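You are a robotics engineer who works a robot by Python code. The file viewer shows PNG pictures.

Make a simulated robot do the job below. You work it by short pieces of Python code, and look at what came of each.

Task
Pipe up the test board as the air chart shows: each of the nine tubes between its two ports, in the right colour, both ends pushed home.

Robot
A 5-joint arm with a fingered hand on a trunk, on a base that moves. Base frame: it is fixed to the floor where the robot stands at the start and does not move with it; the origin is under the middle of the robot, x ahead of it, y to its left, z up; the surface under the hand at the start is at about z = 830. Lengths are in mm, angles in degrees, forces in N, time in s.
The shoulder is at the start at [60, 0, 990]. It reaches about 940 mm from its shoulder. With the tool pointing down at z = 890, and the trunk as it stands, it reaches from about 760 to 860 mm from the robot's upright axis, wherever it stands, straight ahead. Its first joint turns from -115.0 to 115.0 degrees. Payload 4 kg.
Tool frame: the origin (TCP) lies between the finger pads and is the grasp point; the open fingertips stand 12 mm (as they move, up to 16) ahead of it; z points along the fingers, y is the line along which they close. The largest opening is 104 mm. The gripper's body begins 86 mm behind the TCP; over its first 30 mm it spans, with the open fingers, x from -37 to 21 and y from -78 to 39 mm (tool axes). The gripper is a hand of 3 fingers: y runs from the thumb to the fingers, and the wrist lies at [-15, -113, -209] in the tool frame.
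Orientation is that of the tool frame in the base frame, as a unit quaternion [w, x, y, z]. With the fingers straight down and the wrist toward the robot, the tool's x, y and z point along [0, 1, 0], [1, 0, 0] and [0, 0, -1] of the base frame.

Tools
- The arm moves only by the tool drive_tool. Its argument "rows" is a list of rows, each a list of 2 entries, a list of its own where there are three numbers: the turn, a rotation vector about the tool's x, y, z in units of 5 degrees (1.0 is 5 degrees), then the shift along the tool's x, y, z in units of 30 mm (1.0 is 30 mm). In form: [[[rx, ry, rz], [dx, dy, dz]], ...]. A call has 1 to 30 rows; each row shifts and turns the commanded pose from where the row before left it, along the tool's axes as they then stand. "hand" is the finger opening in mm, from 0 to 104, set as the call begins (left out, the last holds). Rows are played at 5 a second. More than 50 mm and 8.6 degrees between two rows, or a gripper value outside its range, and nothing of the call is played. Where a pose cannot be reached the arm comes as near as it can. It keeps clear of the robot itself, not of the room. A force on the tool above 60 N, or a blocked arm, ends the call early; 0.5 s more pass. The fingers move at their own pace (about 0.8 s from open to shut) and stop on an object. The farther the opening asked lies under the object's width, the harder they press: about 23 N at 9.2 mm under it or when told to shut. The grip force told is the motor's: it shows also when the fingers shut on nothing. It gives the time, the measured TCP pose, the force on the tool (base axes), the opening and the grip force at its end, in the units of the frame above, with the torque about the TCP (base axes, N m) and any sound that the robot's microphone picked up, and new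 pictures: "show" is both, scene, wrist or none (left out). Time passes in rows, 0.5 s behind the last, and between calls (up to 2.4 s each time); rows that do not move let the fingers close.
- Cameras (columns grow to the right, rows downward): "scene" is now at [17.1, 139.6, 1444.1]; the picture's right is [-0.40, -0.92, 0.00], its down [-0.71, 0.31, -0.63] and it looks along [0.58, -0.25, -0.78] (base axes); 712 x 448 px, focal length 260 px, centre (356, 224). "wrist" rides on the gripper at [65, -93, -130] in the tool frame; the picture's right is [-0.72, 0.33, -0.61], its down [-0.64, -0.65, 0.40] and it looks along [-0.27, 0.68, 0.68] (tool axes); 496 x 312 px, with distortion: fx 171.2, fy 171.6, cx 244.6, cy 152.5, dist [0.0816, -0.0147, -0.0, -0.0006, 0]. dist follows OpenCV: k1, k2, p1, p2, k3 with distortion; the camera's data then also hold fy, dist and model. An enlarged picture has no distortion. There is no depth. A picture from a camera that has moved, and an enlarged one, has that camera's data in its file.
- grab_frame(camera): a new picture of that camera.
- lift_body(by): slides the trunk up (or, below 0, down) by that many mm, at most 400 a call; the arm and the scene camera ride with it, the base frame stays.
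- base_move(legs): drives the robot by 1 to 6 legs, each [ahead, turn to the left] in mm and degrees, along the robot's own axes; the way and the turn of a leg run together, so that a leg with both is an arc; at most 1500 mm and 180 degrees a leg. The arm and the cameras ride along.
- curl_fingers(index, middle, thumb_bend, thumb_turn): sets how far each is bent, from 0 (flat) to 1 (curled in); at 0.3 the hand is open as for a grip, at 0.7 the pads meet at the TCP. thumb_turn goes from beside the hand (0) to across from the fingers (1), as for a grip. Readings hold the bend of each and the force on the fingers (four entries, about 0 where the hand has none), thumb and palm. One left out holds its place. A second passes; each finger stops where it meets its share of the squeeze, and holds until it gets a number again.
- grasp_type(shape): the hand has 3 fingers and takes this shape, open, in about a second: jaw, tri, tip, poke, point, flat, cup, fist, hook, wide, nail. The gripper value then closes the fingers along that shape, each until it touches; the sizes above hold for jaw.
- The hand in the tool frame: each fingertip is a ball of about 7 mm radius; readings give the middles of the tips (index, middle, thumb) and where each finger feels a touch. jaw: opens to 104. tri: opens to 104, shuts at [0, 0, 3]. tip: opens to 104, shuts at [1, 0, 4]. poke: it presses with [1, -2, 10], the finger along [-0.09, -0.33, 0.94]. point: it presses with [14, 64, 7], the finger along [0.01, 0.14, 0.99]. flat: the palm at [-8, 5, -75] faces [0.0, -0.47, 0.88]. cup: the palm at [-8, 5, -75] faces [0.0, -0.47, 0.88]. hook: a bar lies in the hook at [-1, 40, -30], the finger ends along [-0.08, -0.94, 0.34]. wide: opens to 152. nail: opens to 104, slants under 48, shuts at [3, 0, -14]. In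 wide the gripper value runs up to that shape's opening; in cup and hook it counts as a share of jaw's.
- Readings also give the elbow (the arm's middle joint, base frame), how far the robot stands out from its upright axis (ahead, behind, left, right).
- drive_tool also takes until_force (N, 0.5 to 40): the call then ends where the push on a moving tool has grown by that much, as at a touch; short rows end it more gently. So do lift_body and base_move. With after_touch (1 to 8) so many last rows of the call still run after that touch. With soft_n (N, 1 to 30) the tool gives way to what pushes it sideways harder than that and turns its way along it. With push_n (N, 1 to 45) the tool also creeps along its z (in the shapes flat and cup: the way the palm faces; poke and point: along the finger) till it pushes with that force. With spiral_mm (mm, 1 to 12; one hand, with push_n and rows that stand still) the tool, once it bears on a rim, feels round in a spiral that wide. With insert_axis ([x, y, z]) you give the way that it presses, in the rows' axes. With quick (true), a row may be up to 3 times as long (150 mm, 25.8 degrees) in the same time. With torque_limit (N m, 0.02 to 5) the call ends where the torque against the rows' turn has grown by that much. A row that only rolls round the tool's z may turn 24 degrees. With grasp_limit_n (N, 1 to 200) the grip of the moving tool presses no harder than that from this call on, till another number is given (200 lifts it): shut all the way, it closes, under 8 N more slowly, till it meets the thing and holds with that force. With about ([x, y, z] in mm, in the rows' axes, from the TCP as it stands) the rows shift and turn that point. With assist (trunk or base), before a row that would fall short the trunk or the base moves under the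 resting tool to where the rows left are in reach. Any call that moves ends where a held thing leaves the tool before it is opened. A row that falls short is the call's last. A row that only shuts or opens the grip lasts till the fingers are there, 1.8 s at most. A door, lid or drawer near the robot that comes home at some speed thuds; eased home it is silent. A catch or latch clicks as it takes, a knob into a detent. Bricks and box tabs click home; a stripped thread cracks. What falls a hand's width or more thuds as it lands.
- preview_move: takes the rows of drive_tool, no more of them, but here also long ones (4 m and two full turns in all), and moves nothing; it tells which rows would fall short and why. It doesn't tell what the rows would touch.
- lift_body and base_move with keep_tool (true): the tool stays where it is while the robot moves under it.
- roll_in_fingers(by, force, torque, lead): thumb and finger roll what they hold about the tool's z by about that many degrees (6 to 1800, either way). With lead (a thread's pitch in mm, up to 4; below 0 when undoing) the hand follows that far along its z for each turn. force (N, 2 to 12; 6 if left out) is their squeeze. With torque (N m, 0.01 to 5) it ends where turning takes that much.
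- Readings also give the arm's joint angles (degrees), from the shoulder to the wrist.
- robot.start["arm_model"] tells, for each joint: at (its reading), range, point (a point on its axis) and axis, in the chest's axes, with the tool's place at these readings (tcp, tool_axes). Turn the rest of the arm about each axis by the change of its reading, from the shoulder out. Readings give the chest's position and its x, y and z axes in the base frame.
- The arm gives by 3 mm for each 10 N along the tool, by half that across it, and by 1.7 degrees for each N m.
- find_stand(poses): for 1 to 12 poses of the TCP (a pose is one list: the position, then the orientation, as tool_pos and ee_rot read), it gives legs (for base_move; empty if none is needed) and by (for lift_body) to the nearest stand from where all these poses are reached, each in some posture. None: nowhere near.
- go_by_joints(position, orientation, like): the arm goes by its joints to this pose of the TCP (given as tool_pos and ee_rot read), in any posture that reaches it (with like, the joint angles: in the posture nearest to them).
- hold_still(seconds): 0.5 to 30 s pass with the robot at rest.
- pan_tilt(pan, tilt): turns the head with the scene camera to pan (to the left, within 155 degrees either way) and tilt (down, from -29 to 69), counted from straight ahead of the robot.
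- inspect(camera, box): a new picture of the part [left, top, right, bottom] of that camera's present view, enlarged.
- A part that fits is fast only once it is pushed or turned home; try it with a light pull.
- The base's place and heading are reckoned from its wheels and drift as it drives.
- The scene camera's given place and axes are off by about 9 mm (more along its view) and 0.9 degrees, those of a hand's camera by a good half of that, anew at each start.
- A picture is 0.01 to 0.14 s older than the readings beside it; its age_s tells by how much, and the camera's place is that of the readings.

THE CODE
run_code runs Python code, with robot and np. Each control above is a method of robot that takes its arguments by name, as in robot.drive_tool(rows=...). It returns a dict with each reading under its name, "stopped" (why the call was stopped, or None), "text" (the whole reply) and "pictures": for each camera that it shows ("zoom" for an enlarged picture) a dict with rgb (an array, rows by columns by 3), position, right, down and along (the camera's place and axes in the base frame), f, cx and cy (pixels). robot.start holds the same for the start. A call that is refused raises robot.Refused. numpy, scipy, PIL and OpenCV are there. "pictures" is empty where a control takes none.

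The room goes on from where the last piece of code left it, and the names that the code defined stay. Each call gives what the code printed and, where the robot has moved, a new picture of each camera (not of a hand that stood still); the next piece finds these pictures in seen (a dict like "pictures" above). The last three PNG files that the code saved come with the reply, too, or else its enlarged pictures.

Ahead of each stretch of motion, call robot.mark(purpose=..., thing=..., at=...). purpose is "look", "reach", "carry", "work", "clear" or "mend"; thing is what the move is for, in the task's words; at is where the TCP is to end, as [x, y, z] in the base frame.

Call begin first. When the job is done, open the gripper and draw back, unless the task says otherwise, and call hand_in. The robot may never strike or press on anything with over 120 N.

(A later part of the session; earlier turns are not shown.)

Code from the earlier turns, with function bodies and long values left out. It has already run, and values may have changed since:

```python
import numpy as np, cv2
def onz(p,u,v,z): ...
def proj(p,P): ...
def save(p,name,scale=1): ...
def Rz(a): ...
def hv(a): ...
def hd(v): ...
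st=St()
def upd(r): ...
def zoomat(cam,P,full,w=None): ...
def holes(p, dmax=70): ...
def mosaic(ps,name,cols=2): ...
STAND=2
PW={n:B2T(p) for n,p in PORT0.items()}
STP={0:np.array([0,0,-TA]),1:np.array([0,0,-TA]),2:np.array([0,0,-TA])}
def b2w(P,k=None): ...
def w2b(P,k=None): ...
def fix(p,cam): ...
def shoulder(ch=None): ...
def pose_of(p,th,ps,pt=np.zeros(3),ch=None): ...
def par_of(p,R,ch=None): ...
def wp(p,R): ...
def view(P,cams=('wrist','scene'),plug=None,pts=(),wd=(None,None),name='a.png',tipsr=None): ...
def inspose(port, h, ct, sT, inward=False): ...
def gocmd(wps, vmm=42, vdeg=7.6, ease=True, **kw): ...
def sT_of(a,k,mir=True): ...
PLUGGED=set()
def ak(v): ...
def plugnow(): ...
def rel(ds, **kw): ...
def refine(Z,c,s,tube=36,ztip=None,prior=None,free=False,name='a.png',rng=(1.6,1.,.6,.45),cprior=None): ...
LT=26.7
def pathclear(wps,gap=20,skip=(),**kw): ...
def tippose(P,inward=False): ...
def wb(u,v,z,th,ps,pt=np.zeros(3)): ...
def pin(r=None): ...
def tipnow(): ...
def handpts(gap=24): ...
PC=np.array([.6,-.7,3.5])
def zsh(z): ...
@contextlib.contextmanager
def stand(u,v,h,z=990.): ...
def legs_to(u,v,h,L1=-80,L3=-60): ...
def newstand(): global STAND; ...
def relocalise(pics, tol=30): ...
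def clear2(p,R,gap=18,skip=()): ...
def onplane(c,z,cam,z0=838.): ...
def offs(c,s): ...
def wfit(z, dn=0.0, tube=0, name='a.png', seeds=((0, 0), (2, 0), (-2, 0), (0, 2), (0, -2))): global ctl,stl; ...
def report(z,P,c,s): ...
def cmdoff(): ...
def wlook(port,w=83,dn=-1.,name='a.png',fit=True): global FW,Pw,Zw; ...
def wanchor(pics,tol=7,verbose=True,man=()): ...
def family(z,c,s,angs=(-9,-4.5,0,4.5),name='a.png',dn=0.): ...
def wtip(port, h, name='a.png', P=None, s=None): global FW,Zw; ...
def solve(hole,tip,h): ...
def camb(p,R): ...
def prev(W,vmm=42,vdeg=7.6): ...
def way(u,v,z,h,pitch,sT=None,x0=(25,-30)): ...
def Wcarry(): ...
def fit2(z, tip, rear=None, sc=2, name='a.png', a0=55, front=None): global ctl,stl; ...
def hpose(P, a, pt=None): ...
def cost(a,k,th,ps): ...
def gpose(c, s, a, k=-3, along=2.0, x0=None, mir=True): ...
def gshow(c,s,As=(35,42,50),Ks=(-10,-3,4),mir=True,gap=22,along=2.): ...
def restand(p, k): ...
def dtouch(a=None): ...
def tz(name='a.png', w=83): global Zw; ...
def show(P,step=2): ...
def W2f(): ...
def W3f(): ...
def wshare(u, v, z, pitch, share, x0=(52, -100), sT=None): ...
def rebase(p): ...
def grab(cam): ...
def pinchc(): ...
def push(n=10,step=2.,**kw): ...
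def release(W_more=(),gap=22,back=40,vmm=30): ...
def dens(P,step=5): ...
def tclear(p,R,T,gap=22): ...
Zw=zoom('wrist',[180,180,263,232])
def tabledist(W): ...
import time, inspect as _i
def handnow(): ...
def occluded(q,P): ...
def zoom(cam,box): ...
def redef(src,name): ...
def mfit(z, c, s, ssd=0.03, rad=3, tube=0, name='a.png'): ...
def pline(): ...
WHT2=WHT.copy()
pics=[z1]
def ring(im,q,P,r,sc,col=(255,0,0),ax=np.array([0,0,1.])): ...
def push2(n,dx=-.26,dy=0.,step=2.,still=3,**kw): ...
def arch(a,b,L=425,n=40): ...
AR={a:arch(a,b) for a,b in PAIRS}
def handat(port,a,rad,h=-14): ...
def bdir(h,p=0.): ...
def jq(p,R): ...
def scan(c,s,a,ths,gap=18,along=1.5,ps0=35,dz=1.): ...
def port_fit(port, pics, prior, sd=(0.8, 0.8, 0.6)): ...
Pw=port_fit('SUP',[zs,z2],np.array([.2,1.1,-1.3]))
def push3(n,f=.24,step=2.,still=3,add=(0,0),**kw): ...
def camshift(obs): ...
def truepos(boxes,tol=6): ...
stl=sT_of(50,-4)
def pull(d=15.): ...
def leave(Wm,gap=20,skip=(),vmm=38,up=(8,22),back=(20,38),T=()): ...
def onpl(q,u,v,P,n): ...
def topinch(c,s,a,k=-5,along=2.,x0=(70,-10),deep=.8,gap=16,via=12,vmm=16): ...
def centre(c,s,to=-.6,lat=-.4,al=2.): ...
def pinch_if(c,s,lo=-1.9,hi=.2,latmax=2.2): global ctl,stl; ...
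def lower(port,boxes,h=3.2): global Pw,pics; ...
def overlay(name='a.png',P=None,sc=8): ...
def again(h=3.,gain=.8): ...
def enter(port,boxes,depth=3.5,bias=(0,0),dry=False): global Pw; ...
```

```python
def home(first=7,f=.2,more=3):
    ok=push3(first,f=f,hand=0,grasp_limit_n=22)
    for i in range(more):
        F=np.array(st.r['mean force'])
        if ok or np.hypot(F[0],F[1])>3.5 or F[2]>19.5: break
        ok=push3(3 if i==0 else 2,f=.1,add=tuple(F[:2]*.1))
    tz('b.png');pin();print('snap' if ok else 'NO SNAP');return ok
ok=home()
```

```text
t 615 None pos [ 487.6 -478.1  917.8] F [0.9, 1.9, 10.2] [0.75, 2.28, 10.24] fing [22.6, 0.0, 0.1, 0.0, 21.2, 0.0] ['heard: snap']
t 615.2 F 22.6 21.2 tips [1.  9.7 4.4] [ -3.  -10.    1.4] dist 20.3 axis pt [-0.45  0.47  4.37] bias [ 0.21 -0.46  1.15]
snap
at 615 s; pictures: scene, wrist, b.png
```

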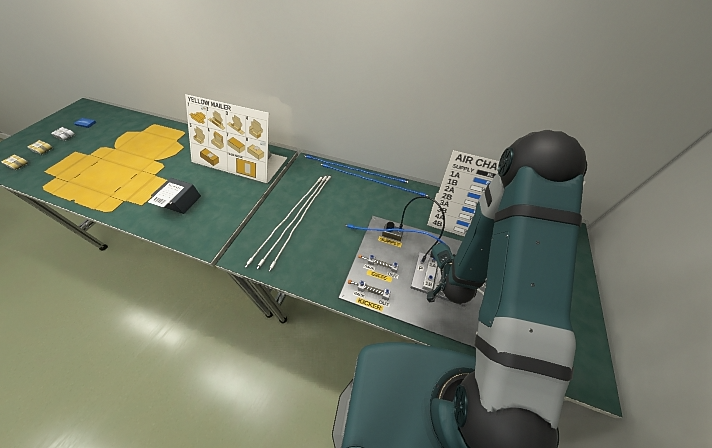

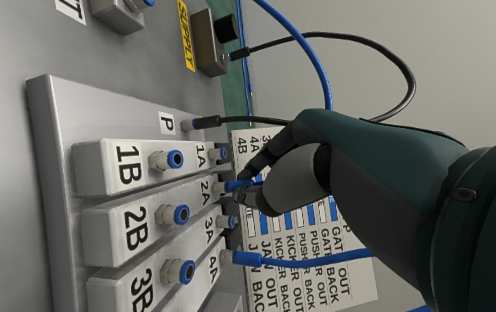

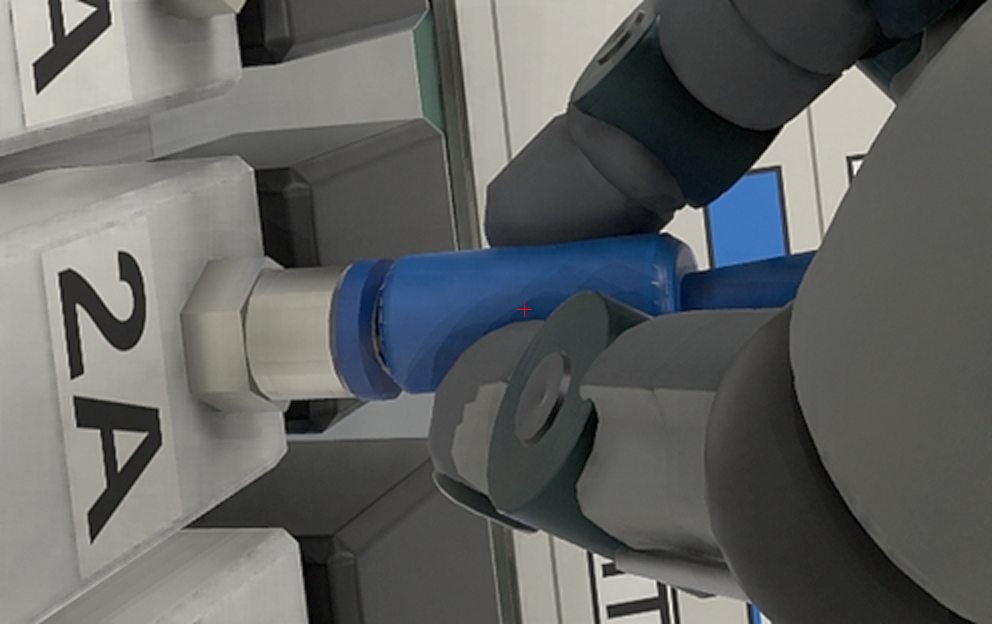

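```python
push3(2,f=.1,step=1.6,add=(0,.3));tz('a.png')
f=pull(14.);print(f)
```

```text
t 616 None pos [ 487.7 -477.3  914.2] F [0.7, 0.6, 12.6] [0.41, 0.53, 13.2] fing [22.1, 0.0, 0.1, 0.1, 21.4, 0.0] []
t 618 None pos [ 488.7 -478.4  920. ] F [-0.7, -1.0, -10.5] [-0.36, -0.31, -10.43] fing [21.4, 0.0, 0.0, 0.0, 21.6, 0.1] []
-10.43
at 618 s; pictures: scene, wrist, a.png, b.png
```

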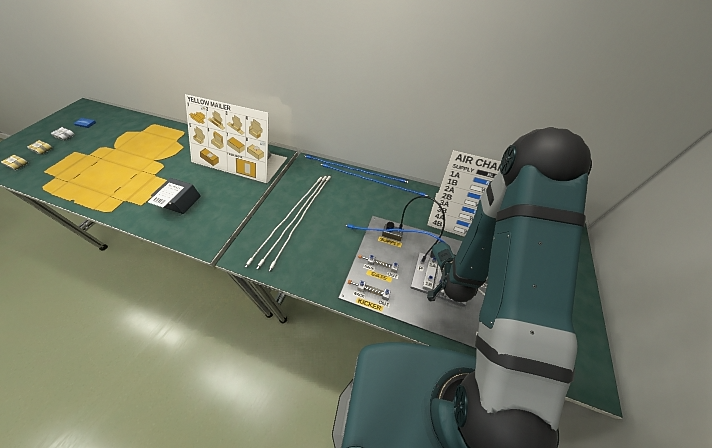

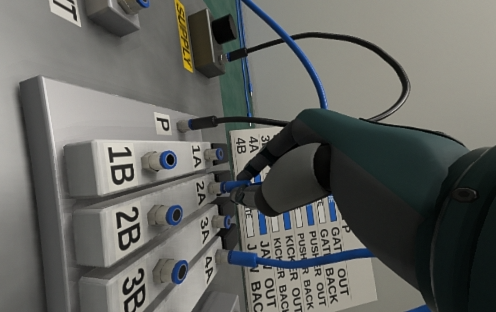

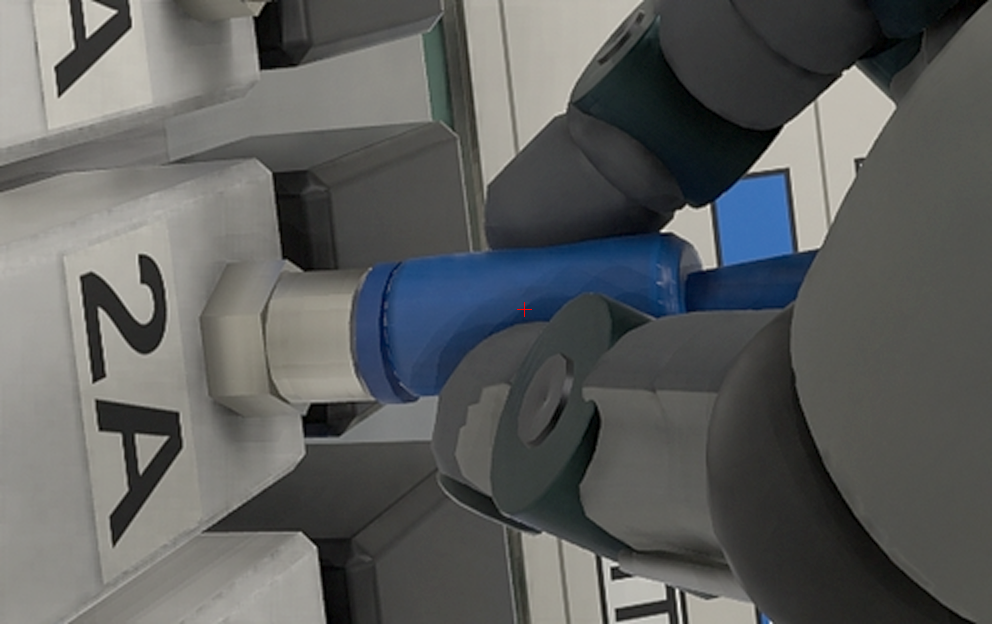

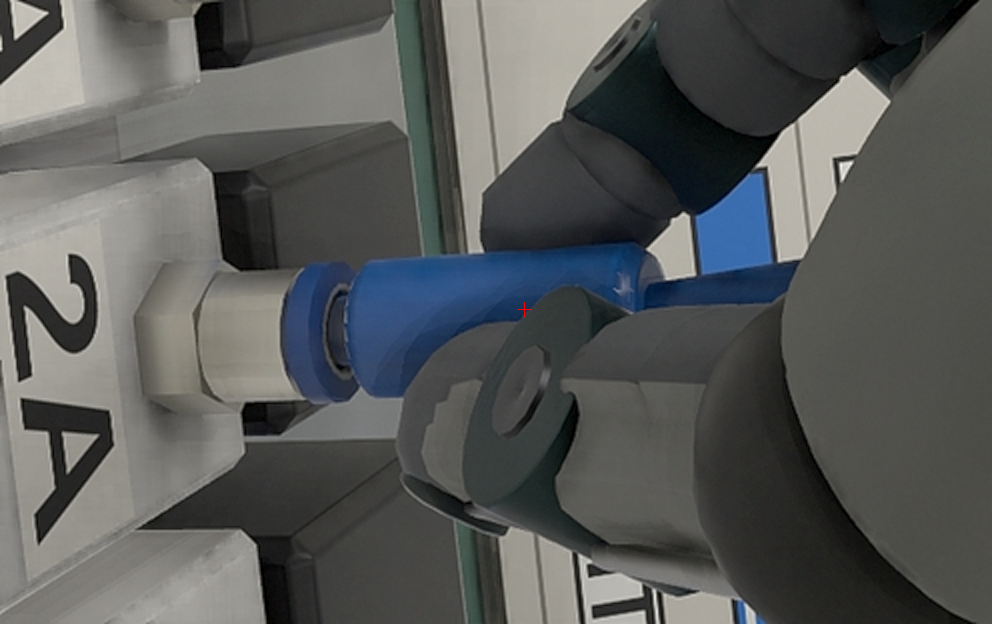

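```python
robot.mark(purpose='mend',thing='blue tube end in 2A',at=(st.p+[0,0,-6]).tolist())
r=rel([[-.2,0,-2.5]]*6+[[0,0,0]]*3);tz('a.png')
r=rel([[.2,0,3]]*2+[[.2,0,2.]]+[[0,0,0]]*3);tz('b.png')
```

```text
t 620 None pos [ 487.5 -477.5  914.3] F [0.0, 2.0, 14.6] [-0.4, 2.05, 14.44] fing [22.5, 0.0, 0.1, 0.0, 22.2, 0.0] []
t 621 None pos [ 487.3 -476.   917.1] F [1.9, -0.7, 0.1] [1.76, 0.0, 0.12] fing [22.6, 0.1, 0.0, 0.1, 20.9, 0.0] []
at 621 s; pictures: scene, wrist, a.png, b.png
```

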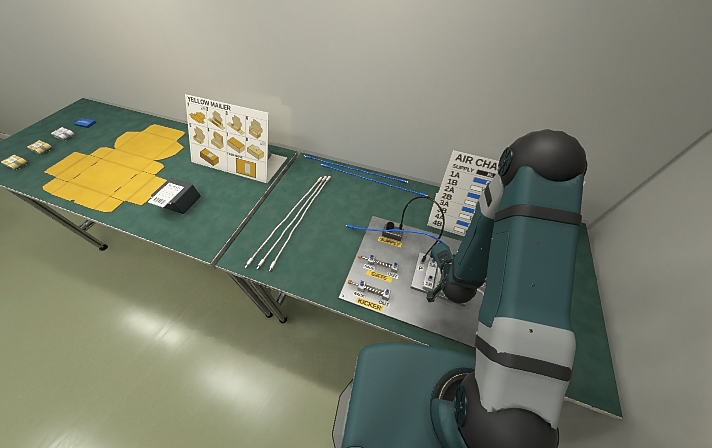

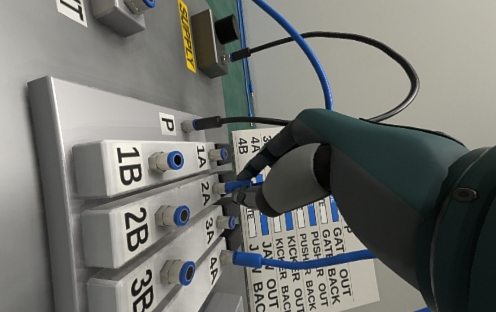

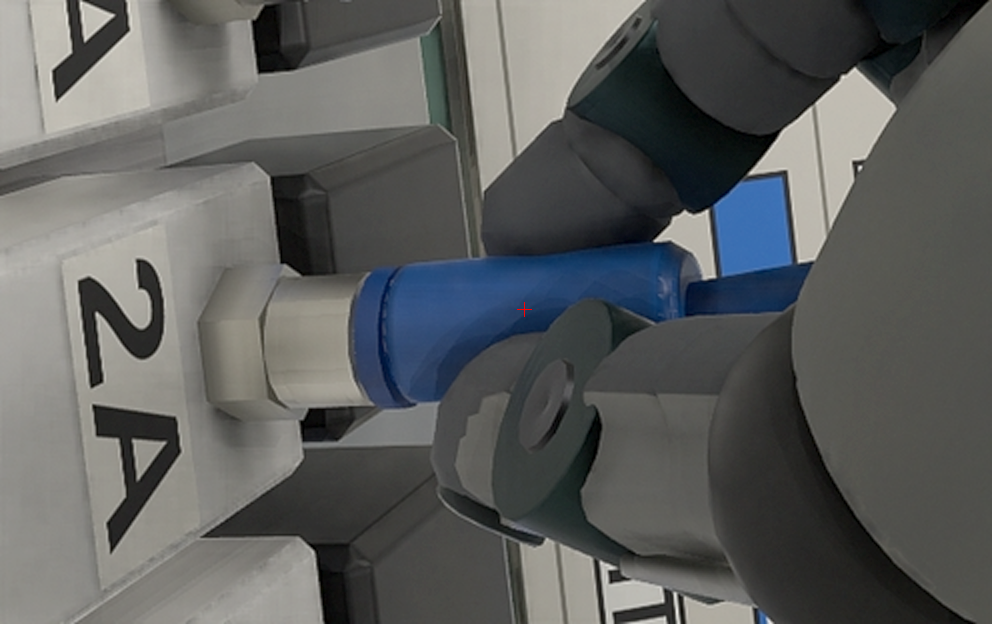

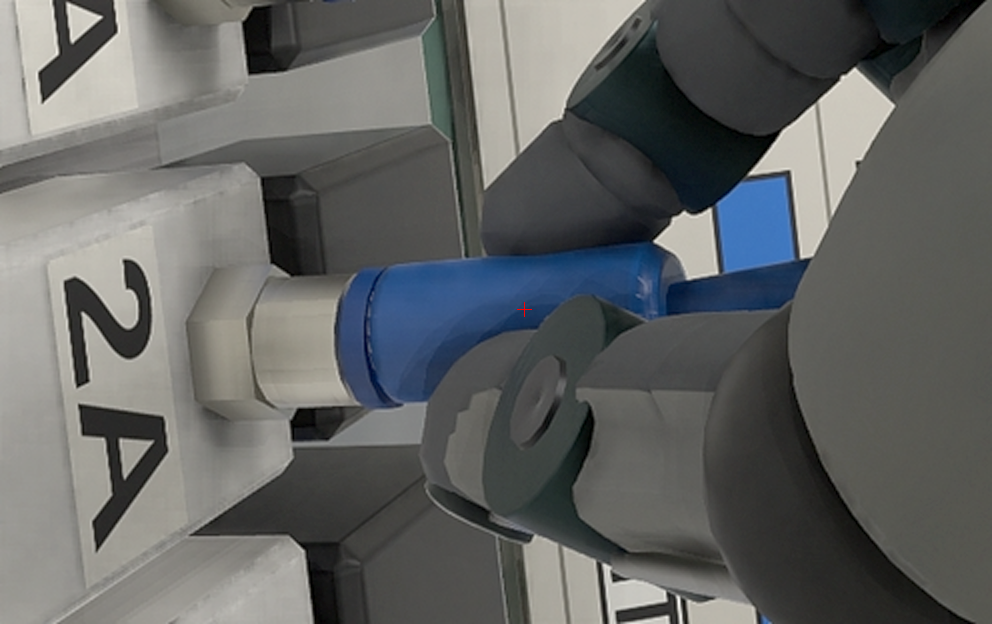

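```python
PLUGGED.add('2A')
def pull(to=4.,kf=None):
    kf=kf or np.interp(abs(ak(stl)[0]),[30,55],[1.75,1.35]);d=(st.r['mean force'][2]+to)/kf
    er=hv(hd(st.p-shoulder()));r=rel([.08*er*d/5+[0,0,d/5]]*5+[[0,0,0]]*3);tz('b.png');return r['mean force'][2]
fs=grab('scene');zt=zoom('scene',[320,205,400,255]);save(zt,'a.png',2)
Wm=[wb(470,-425,972,48,-42),wb(440,-330,995,50,-15)]
robot.mark(purpose='clear',thing='blue tube end in 2A',at=Wm[-1][:3].tolist())
th,ps=par_of(st.p,st.R);W0=[np.r_[st.p-st.R[:,2]*20+[-3,0,3],th,ps],np.r_[st.p-st.R[:,2]*36+[-14,0,6],th,ps]]
st.cmd=None;P=pathclear(W0+Wm,19,skip=('2A',),vmm=36)
rel([[0,0,0]],hand=19,grasp_limit_n=11);r=gocmd(W0+Wm,vmm=36)
zt=zoom('scene',[320,205,400,255]);save(zt,'a.png',2)
```

```text
n 9 all ok False qmin [-18.  26.   0. 142.   0. -66. -42.] qmax [  0.  49.   0. 149.   0. -33. -15.]
[25.4, 43.5, 51.0, 58.7, 67.9, 81.1, 97.6, 101.8, 102.2]
t 622 None pos [ 485.8 -475.6  916.2] F [-0.7, -0.3, 1.5] [0.43, -0.33, 0.24] fing [0.1, 0.1, 0.0, 0.0, 0.1, 0.0] []
n 9 all ok False qmin [-18.  26.   0. 142.   0. -66. -42.] qmax [  0.  49.   0. 148.   0. -33. -15.]
Traceback (most recent call last):
  File "code387", line 10, in <module>
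    rel([[0,0,0]],hand=19,grasp_limit_n=11);r=gocmd(W0+Wm,vmm=36)
                                              ~~~~~^^^^^^^^^^^^^^
  File "code33", line 7, in gocmd
    check(P);st.p,st.R=pm,Rm;raise RuntimeError('path out of reach')
                             ^^^^^^^^^^^^^^^^^^^^^^^^^^^^^^^^^^^^^^^
RuntimeError: path out of reach
at 622 s; pictures: scene, wrist, a.png
```

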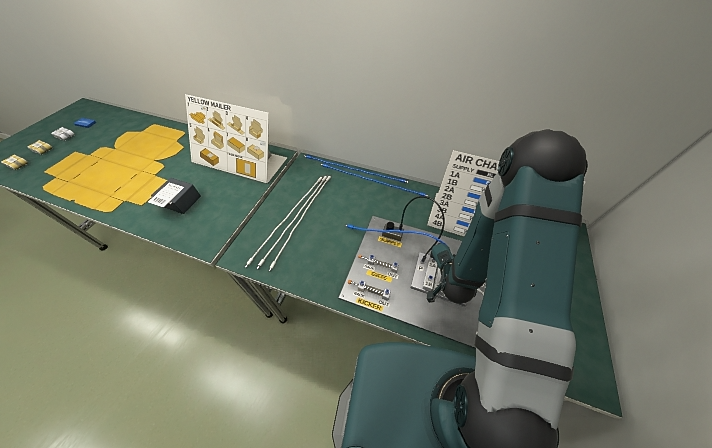

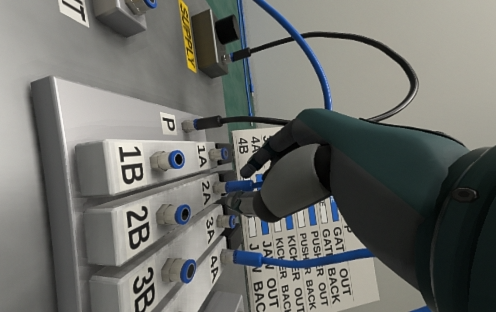

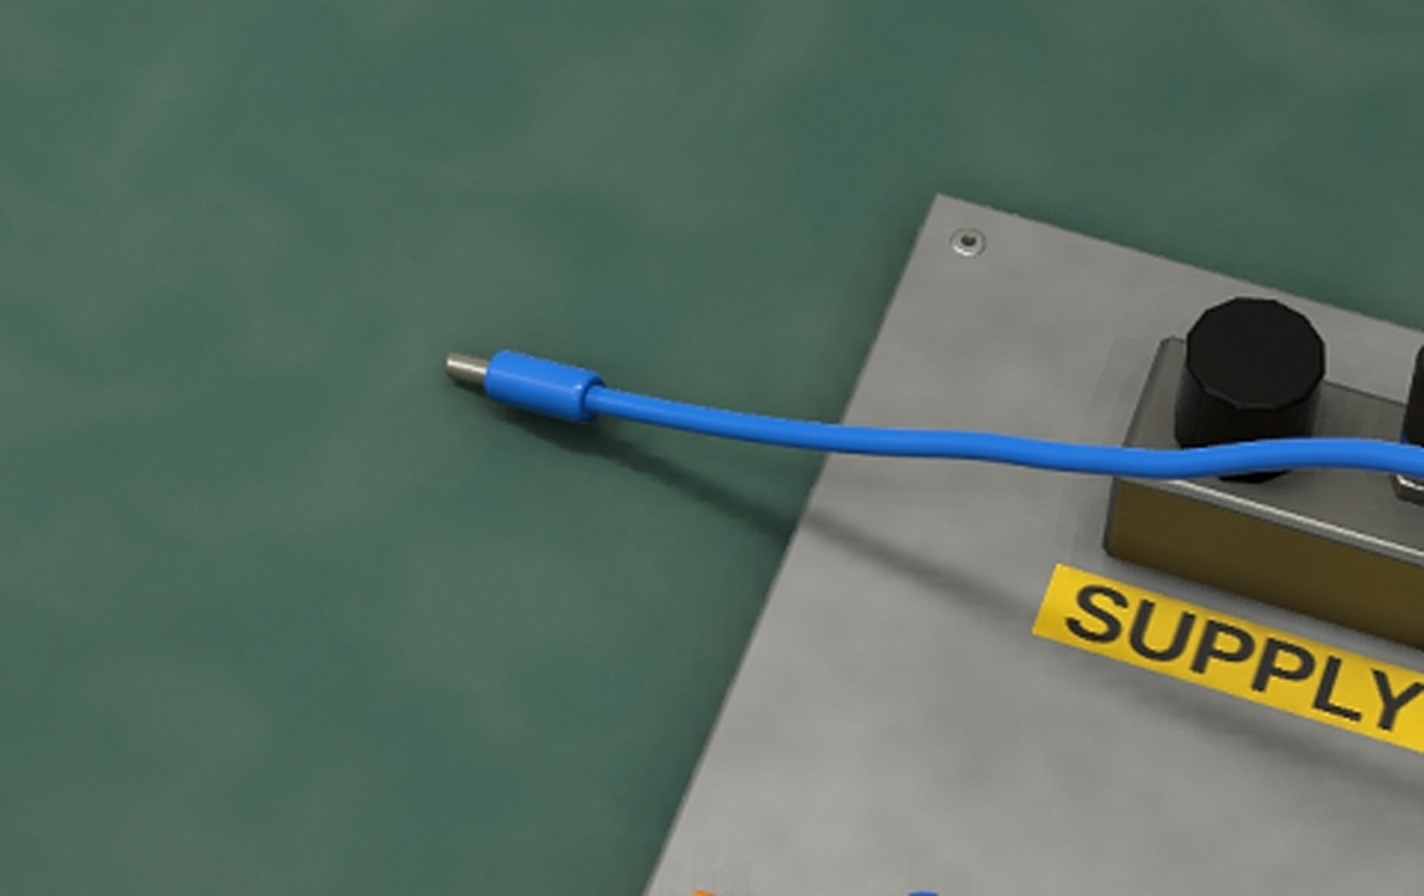

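```python
print(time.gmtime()[3:5],st.r['clock'],b2w(st.p),par_of(st.p,st.R),PLUGGED)
zt=zoom('scene',[320,205,400,255]);q=fix(zt,'scene')
A=onz(q,450/2,365/2,835.2);best=None
for pt in (-12,-20,-28):
    B=onz(q,594/2,398/2,835.2-39.6*np.sin(np.radians(pt)));print(pt,np.linalg.norm(A-B).round(1),hd(A-B)+STP[STAND][2])
B=onz(q,594/2,398/2,846.);s=(A-B)/np.linalg.norm(A-B);c=A-LT*s
c,s,kv=refine({'scene':zt},c,s,tube=30,ztip=832.2,name='a.png');print(b2w(c),hd(s)+STP[STAND][2])
th,ps=par_of(st.p,st.R);W0=[np.r_[st.p-st.R[:,2]*20+[-2,0,3],th,ps],np.r_[st.p-st.R[:,2]*34+[-8,2,4],th+3,ps]]
Wm=[wb(478,-415,955,56,-42),wb(462,-320,965,58,-15)]
st.cmd=None;P=pathclear(W0+Wm,19,skip=('2A',),vmm=36);print([tclear(a,b,AR['P'],19)[0] for a,b in P])
```

```text
(9, 6) 622.3 [ 522.31 -461.25  916.2 ] (np.float64(35.306421857483556), np.float64(-39.00416420017866)) {'4B', 'JB', 'JO', '2A', 'SUP', '4A', 'P'}
-12 36.9 85.5588572839072
-20 40.1 80.38738332068307
-28 43.8 75.93077647103844
cost 11 n [65] c [ 581.35 -119.57  844.35] hd 74 pitch -21 sd [0.37 0.17 0.54] [0.7 0.8] 
[589.96 -98.88 844.35] 77.98346022694817
n 9 all ok True qmin [-18.  32.   0. 137.   0. -66. -41.] qmax [  0.  49.   0. 145.   0. -21. -15.]
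[25.2, 40.8, 43.3, 44.5, 46.4, 59.2, 69.2, 68.4, 69.1]
[-2, -5, -2, 2, 21, 44, 66, 72, 75]
at 622 s; pictures: a.png
```

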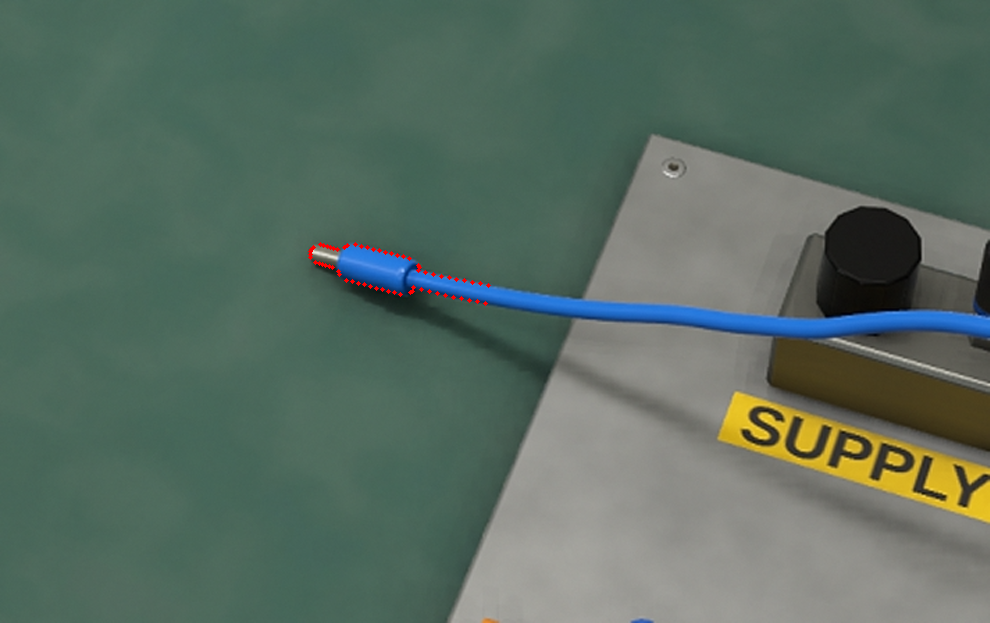

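```python
for a in (42,48):
    for p,R,x in gpose(c,s,a,-4,1.5,x0=(50,50)): print(a,x.round(),jq(p,R),'ypitch %.0f'%np.degrees(np.arcsin(R[2,1])),clear2(p,R,18))
sT=sT_of(46,-5)
for (u,v,h,z) in [(40,-513,8.4,1259),(40,-513,8.4,1400),(-100,-533,8.4,1259),(-140,-540,8.4,1259)]:
    with stand(u,v,h,z):
        print(u,z,[jq(*inspose('PO',hh,PC+1.5*sT,sT)) for hh in (-15,50)])
robot.mark(purpose='clear',thing='blue tube end in 2A',at=Wm[-1][:3].tolist())
r=gocmd(W0+Wm,vmm=36)
Z=view(c,plug=(c,s),wd=(83,70))
```

```text
42 [72. 78.] (True, [-27, 69, 78, 15, 78]) ypitch -31 (-3.7, 3.4, [2.0, 32.0, -15.0])
48 [78. 75.] (True, [-27, 71, 71, 25, 75]) ypitch -33 (-4.2, 2.7, [2.0, 32.0, -15.0])
40 1259 [(False, [28, 71, 153, -104, -56]), (False, [28, 55, 163, -98, -56])]
40 1400 [(True, [28, 95, 129, -105, -56]), (True, [28, 85, 141, -106, -56])]
-100 1259 [(True, [19, 59, 139, -77, -56]), (True, [19, 45, 146, -70, -56])]
-140 1259 [(True, [17, 58, 133, -71, -56]), (True, [17, 45, 140, -64, -56])]
t 625 stop None pos [ 438.  -331.   964.4] err [ 1.37 -0.9  -0.6 ] rot err 0.3 F [-0.2, -0.1, -0.3] gap 19.8 grip 0.1
at 625 s; pictures: scene, wrist, a.png
```

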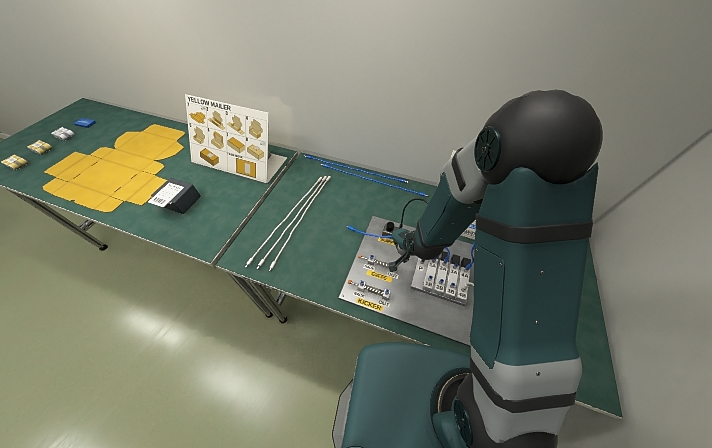

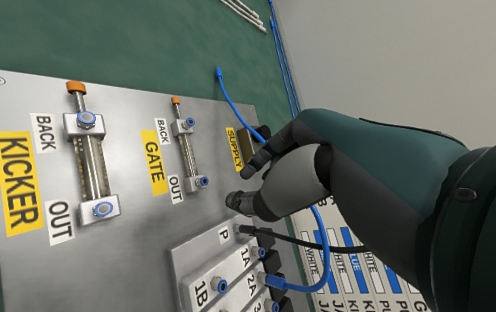

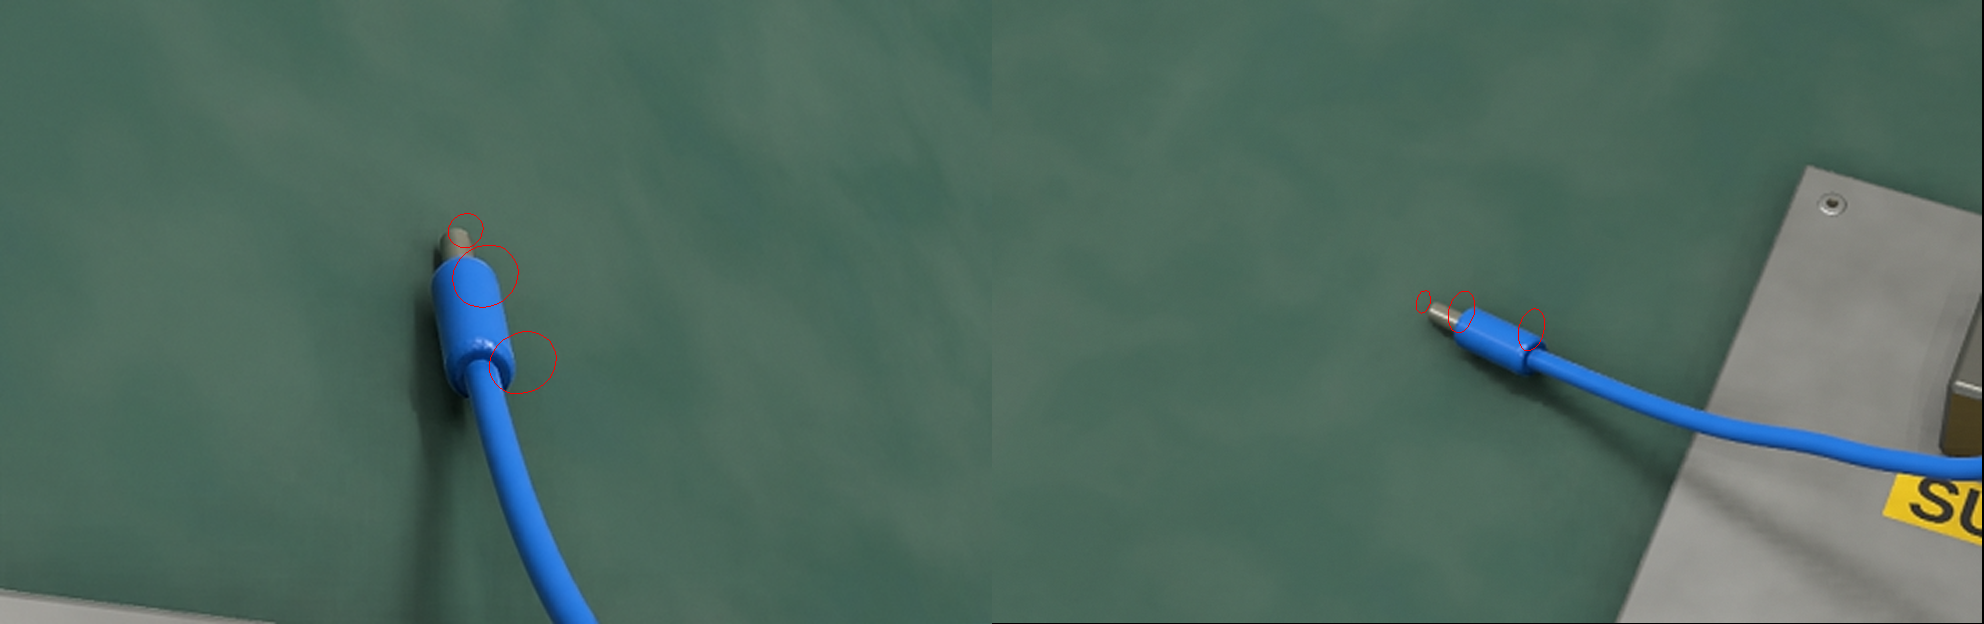

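```python
q=fix(Z['scene'],'scene');A=onz(q,(1430-992)/1.39,312/1.39,835.2);B=onz(q,(1537-992)/1.39,358/1.39,844.);s=(A-B)/np.linalg.norm(A-B);c=A-LT*s
c,s,kv=refine({'scene':Z['scene']},c,s,tube=30,ztip=832.2,name=None)
c,s,kv=refine(Z,c,s,tube=30,ztip=831.8,name='a.png');cTw=b2w(c);hT=hd(s)+STP[STAND][2];pT=np.degrees(np.arcsin(s[2]));print(cTw,hT,pT)
for (u,v,h) in [(-170,-300,-5),(-150,-240,-5)]:
    with stand(u,v,h,1259):
        print('stand',u,v)
        for a in (40,48): scan(c,s,a,(42,46,50),ps0=50,dz=0)
        sT=sT_of(44,-4);p,R=inspose('PO',-15,PC+1.5*sT,sT);print('PO',jq(p,R),clear2(p,R,12,('PO',)),tclear(p,R,WHT2,12),tclear(p,R,AR['2A'],12))
def sweep(LG,pts,n=8):
    # board-frame tracks of points that ride on the base
    x,y,h=st.base;rel_=(pts-[x,y,0])@Rz(h);out=[]
    for L,t in LG:
        for i in range(n):
            ch=L/n*np.sinc(t/n/360.);x+=ch*np.cos(np.radians(h+t/n/2));y+=ch*np.sin(np.radians(h+t/n/2));h+=t/n
            Pb=rel_@Rz(h).T+[x,y,0];out.append(Pb@Rz(STP[STAND][2]).T+[STP[STAND][0],STP[STAND][1],0])
    return np.array(out)
def sweepclear(LG,p,R,Ts,gap=20):
    H=handpts(gap);S=sweep(LG,p+H[:,:3]@R.T);T=np.concatenate(Ts)
    print('tubes',[int((np.linalg.norm(W_[:,None]-T[None],axis=2).min(1)-H[:,3]).min()) for W_ in S[::2]]);print('tcp',[W_[0,:2].round().astype(int).tolist() for W_ in S[::3]])
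LG=legs_to(-160,-270,-8,-150,-50);print(LG)
w=wb(300,-175,955,58,0);sweepclear(LG,*pose_of(w[:3],58,0),[AR['4B'],WHT2,AR['4A'],AR['P']])
```

```text
cost 10 n [65] c [ 575.07 -122.65  843.72] hd 65 pitch -19 sd [0.33 0.15 0.51] [0.5 0.7] 
cost 38 n [57, 65] c [ 577.77 -121.81  839.58] hd 65 pitch -18 sd [0.19 0.16 0.23] [0.4 0.4] 
[ 586.57 -101.39  839.58] 69.81515518184392 -18.360999612064408
stand -170 -300
th 42 ps 45 a,k [40. -1.] (True, [-18, 78, 70, -16, 45]) ypitch 1 index 0.6 thumb -1.1
th 46 ps 49 a,k [40. -2.] (True, [-18, 78, 68, -10, 49]) ypitch -4 index -0.8 thumb 0.5
th 50 ps 52 a,k [40. -3.] (True, [-18, 78, 66, -4, 52]) ypitch -8 index -2.3 thumb 2.0
th 42 ps 31 a,k [48.  7.] (True, [-19, 78, 69, -15, 31]) ypitch 6 index 1.8 thumb -3.2
th 46 ps 35 a,k [48.  6.] (True, [-18, 78, 67, -9, 35]) ypitch 1 index 0.4 thumb -1.6
th 50 ps 39 a,k [48.  4.] (True, [-18, 78, 64, -2, 39]) ypitch -4 index -1.1 thumb 0.1
PO (True, [26, 58, 113, -49, -55]) (28.2, 39.2, [0.0, -19.0, -13.0]) (37, [-3.0, 26.0, -82.0]) (3, [0.0, -14.0, 3.0])
stand -150 -240
th 42 ps 45 a,k [40. -5.] (True, [-14, 74, 80, -22, 45]) ypitch 1 index 0.6 thumb -1.1
th 46 ps 48 a,k [40. -6.] (True, [-14, 74, 78, -16, 48]) ypitch -4 index -0.8 thumb 0.4
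th 50 ps 51 a,k [40. -7.] (True, [-14, 74, 76, -10, 51]) ypitch -8 index -2.1 thumb 1.9
th 42 ps 32 a,k [48.  2.] (True, [-14, 74, 79, -21, 32]) ypitch 6 index 1.8 thumb -3.1
th 46 ps 35 a,k [48.  1.] (True, [-14, 74, 77, -15, 35]) ypitch 1 index 0.3 thumb -1.5
th 50 ps 38 a,k [48.  0.] (True, [-14, 74, 75, -9, 38]) ypitch -3 index -1.1 thumb 0.0
PO (True, [32, 59, 109, -47, -55]) (28.2, 39.2, [0.0, -19.0, -13.0]) (32, [-3.0, 26.0, -82.0]) (3, [0.0, -14.0, 3.0])
[[-150.0, -80.22218828581252], [-147.18865006112605, 0.0], [-50.0, 63.77501748274494]]
tubes [208, 108, 69, 47, 88, 100, 117, 135, 155, 192, 284, 400]
tcp [[347, -214], [400, -402], [352, -591], [303, -611], [286, -558], [269, -506], [309, -313], [267, -120]]
at 625 s; pictures: a.png
```

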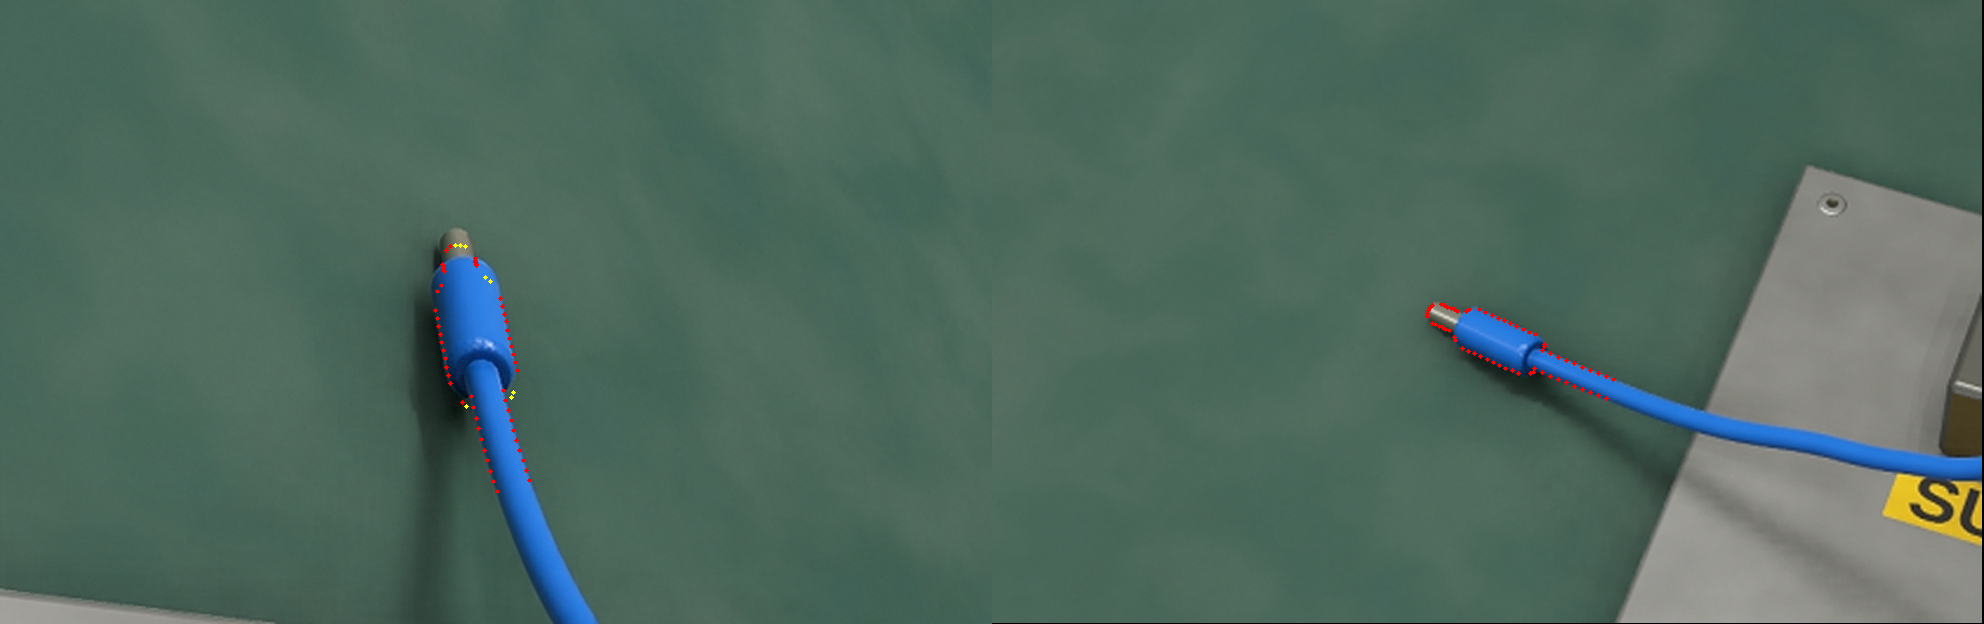

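```python
cTw=b2w(np.array([575.07,-122.65,843.72]));hT,pT=69.6,-19.
LG=legs_to(-185,-280,-8,-170,-55);print(LG)
w=wb(310,-165,955,56,10);sweepclear(LG,*pose_of(w[:3],56,10),[AR['4B'],WHT2,AR['4A'],AR['P']])
P=pathclear([w],20)
robot.mark(purpose='reach',thing='free end of the blue tube from 2A',at=w2b(cTw).tolist())
r=gocmd([w]);r=upd(robot.base_move(legs=LG));print(r['stopped'],st.base);newstand()
print(b2w(np.r_[st.base[:2],0]),st.base[2]+STP[STAND][2],b2w(st.p))
```

```text
[[-170.0, -77.05462146605137], [-130.22408088250953, 0.0], [-55.0, 60.60745066298381]]
tubes [204, 104, 75, 50, 90, 103, 119, 136, 156, 197, 284, 407]
tcp [[356, -206], [402, -390], [354, -574], [306, -596], [288, -551], [270, -505], [302, -313], [256, -124]]
n 7 all ok True qmin [-46.  32.   0. 138.   0. -28. -13.] qmax [-20.  35.   0. 141.   0. -23.  10.]
[69.1, 73.4, 70.2, 60.4, 68.2, 84.2, 87.8]
t 627 stop None pos [ 299.4 -166.   952.7] err [ 2.3  -2.22 -2.3 ] rot err 0.5 F [0.3, 0.0, 0.1] gap 19.8 grip 0.1
None [-199.3 -242.2  -11.7]
[-178.83 -281.67    0.  ] -7.252829196932429 [178.95 -23.75 953.1 ]
at 634 s; pictures: scene, wrist
```

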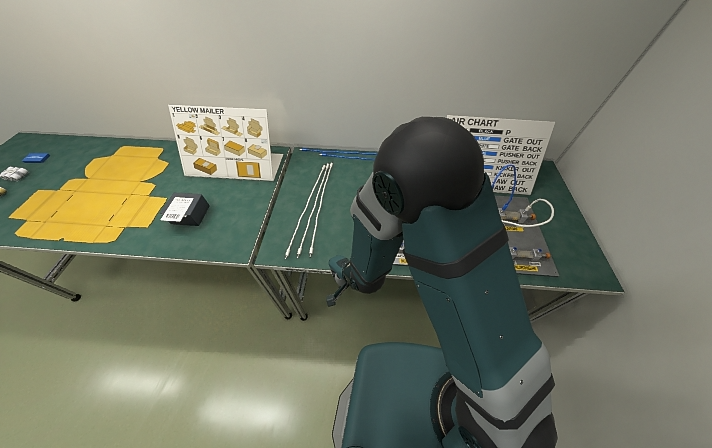

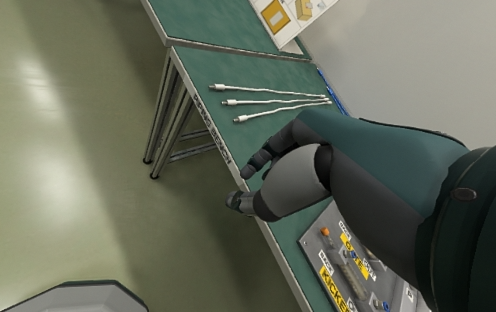

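```python
z1=zoom('scene',[480,205,580,268]);z2=zoom('wrist',[300,215,440,303]);print(holes(z1),holes(z2))
relocalise([(z1,'scene'),(z2,'wrist')],tol=40)
mosaic([cv2.resize(z1['rgb'],None,fx=1.39,fy=1.39),cv2.resize(z2['rgb'],None,fx=2,fy=2)],'a.png')
```

```text
[(428.8567301432292, 320.5862630208333, 19.09689712524414), (251.15692138671875, 308.4263916015625, 18.313538869222004)] []
[('PB', np.float64(0.1)), ('PO', np.float64(0.1))] [ -7.44 -23.17   4.68] base at [-186.31 -280.83    0.  ] hd -7.0
at 634 s; pictures: a.png
```

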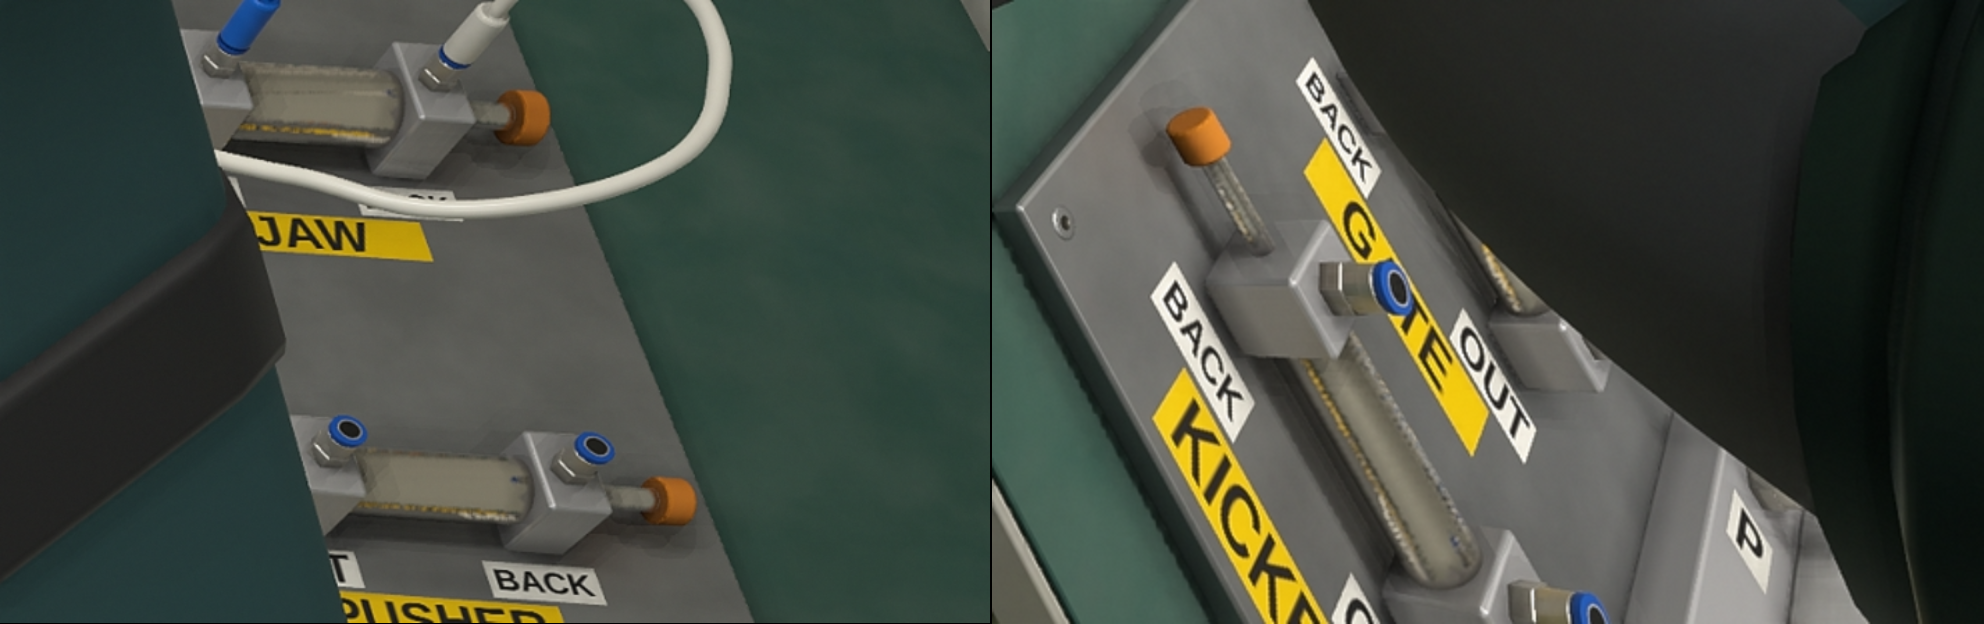

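```python
c=w2b(cTw);s=bdir(hT,pT)
O=scan(c,s,43,(42,45),ps0=50,dz=0);p,R,x=O[1]
TL=dens(np.array([cTw-12*Rz(STP[STAND][2])@s,[565,-165,872],[545,-240,925],[530,-330,985],[525,-410,1000],[527,-460,960],[527,-466,926]]))
W=[wb(420,-70,945,50,28),np.r_[p-R[:,2]*62+[-8,0,0],x],np.r_[p-R[:,2]*34,x]]
P=pathclear(W,20);print([tclear(a,b,TL,20)[0] for a,b in P])
robot.mark(purpose='reach',thing='free end of the blue tube from 2A',at=p.tolist())
r=gocmd(W,hand=19)
zw=zoomat('wrist',c,fix(grab('wrist'),'wrist'),83);c1,s1=mfit(zw,c,s,ssd=.1,rad=4.5);print(c1-c,b2w(c1))
```

```text
th 42 ps 39 a,k [43.  1.] (True, [-19, 79, 67, -14, 39]) ypitch 3 index 5.3 thumb 2.1
th 45 ps 42 a,k [43.  0.] (True, [-19, 79, 66, -9, 42]) ypitch -0 index 4.2 thumb 3.3
n 13 all ok True qmin [-44.  36.   0.  72.   0. -28.  11.] qmax [-17.  73.   0. 138.   0. -10.  42.]
[123.2, 109.8, 107.4, 106.5, 104.8, 102.9, 100.6, 96.7, 90.0, 78.9, 63.2, 44.4, 33.3]
[373, 335, 298, 262, 225, 190, 157, 123, 89, 57, 32, 22, 17]
t 637 stop None pos [ 574.8 -147.   877.9] err [-0.59 -1.7   0.87] rot err 0.4 F [0.0, -0.1, 0.1] gap 19.5 grip 0.1
cost 3 n [40] c [ 582.62 -126.71  843.41] hd 63 pitch -20 sd [0.51 0.17 0.93] [0.6 1. ] 
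score 90
outward 23.4 along 29.4 toward index 0.9 skew 4 a,k [42.  0.]
[-0.32  0.54 -0.31] [ 583.58 -101.93  843.41]
at 637 s; pictures: scene, wrist, a.png
```

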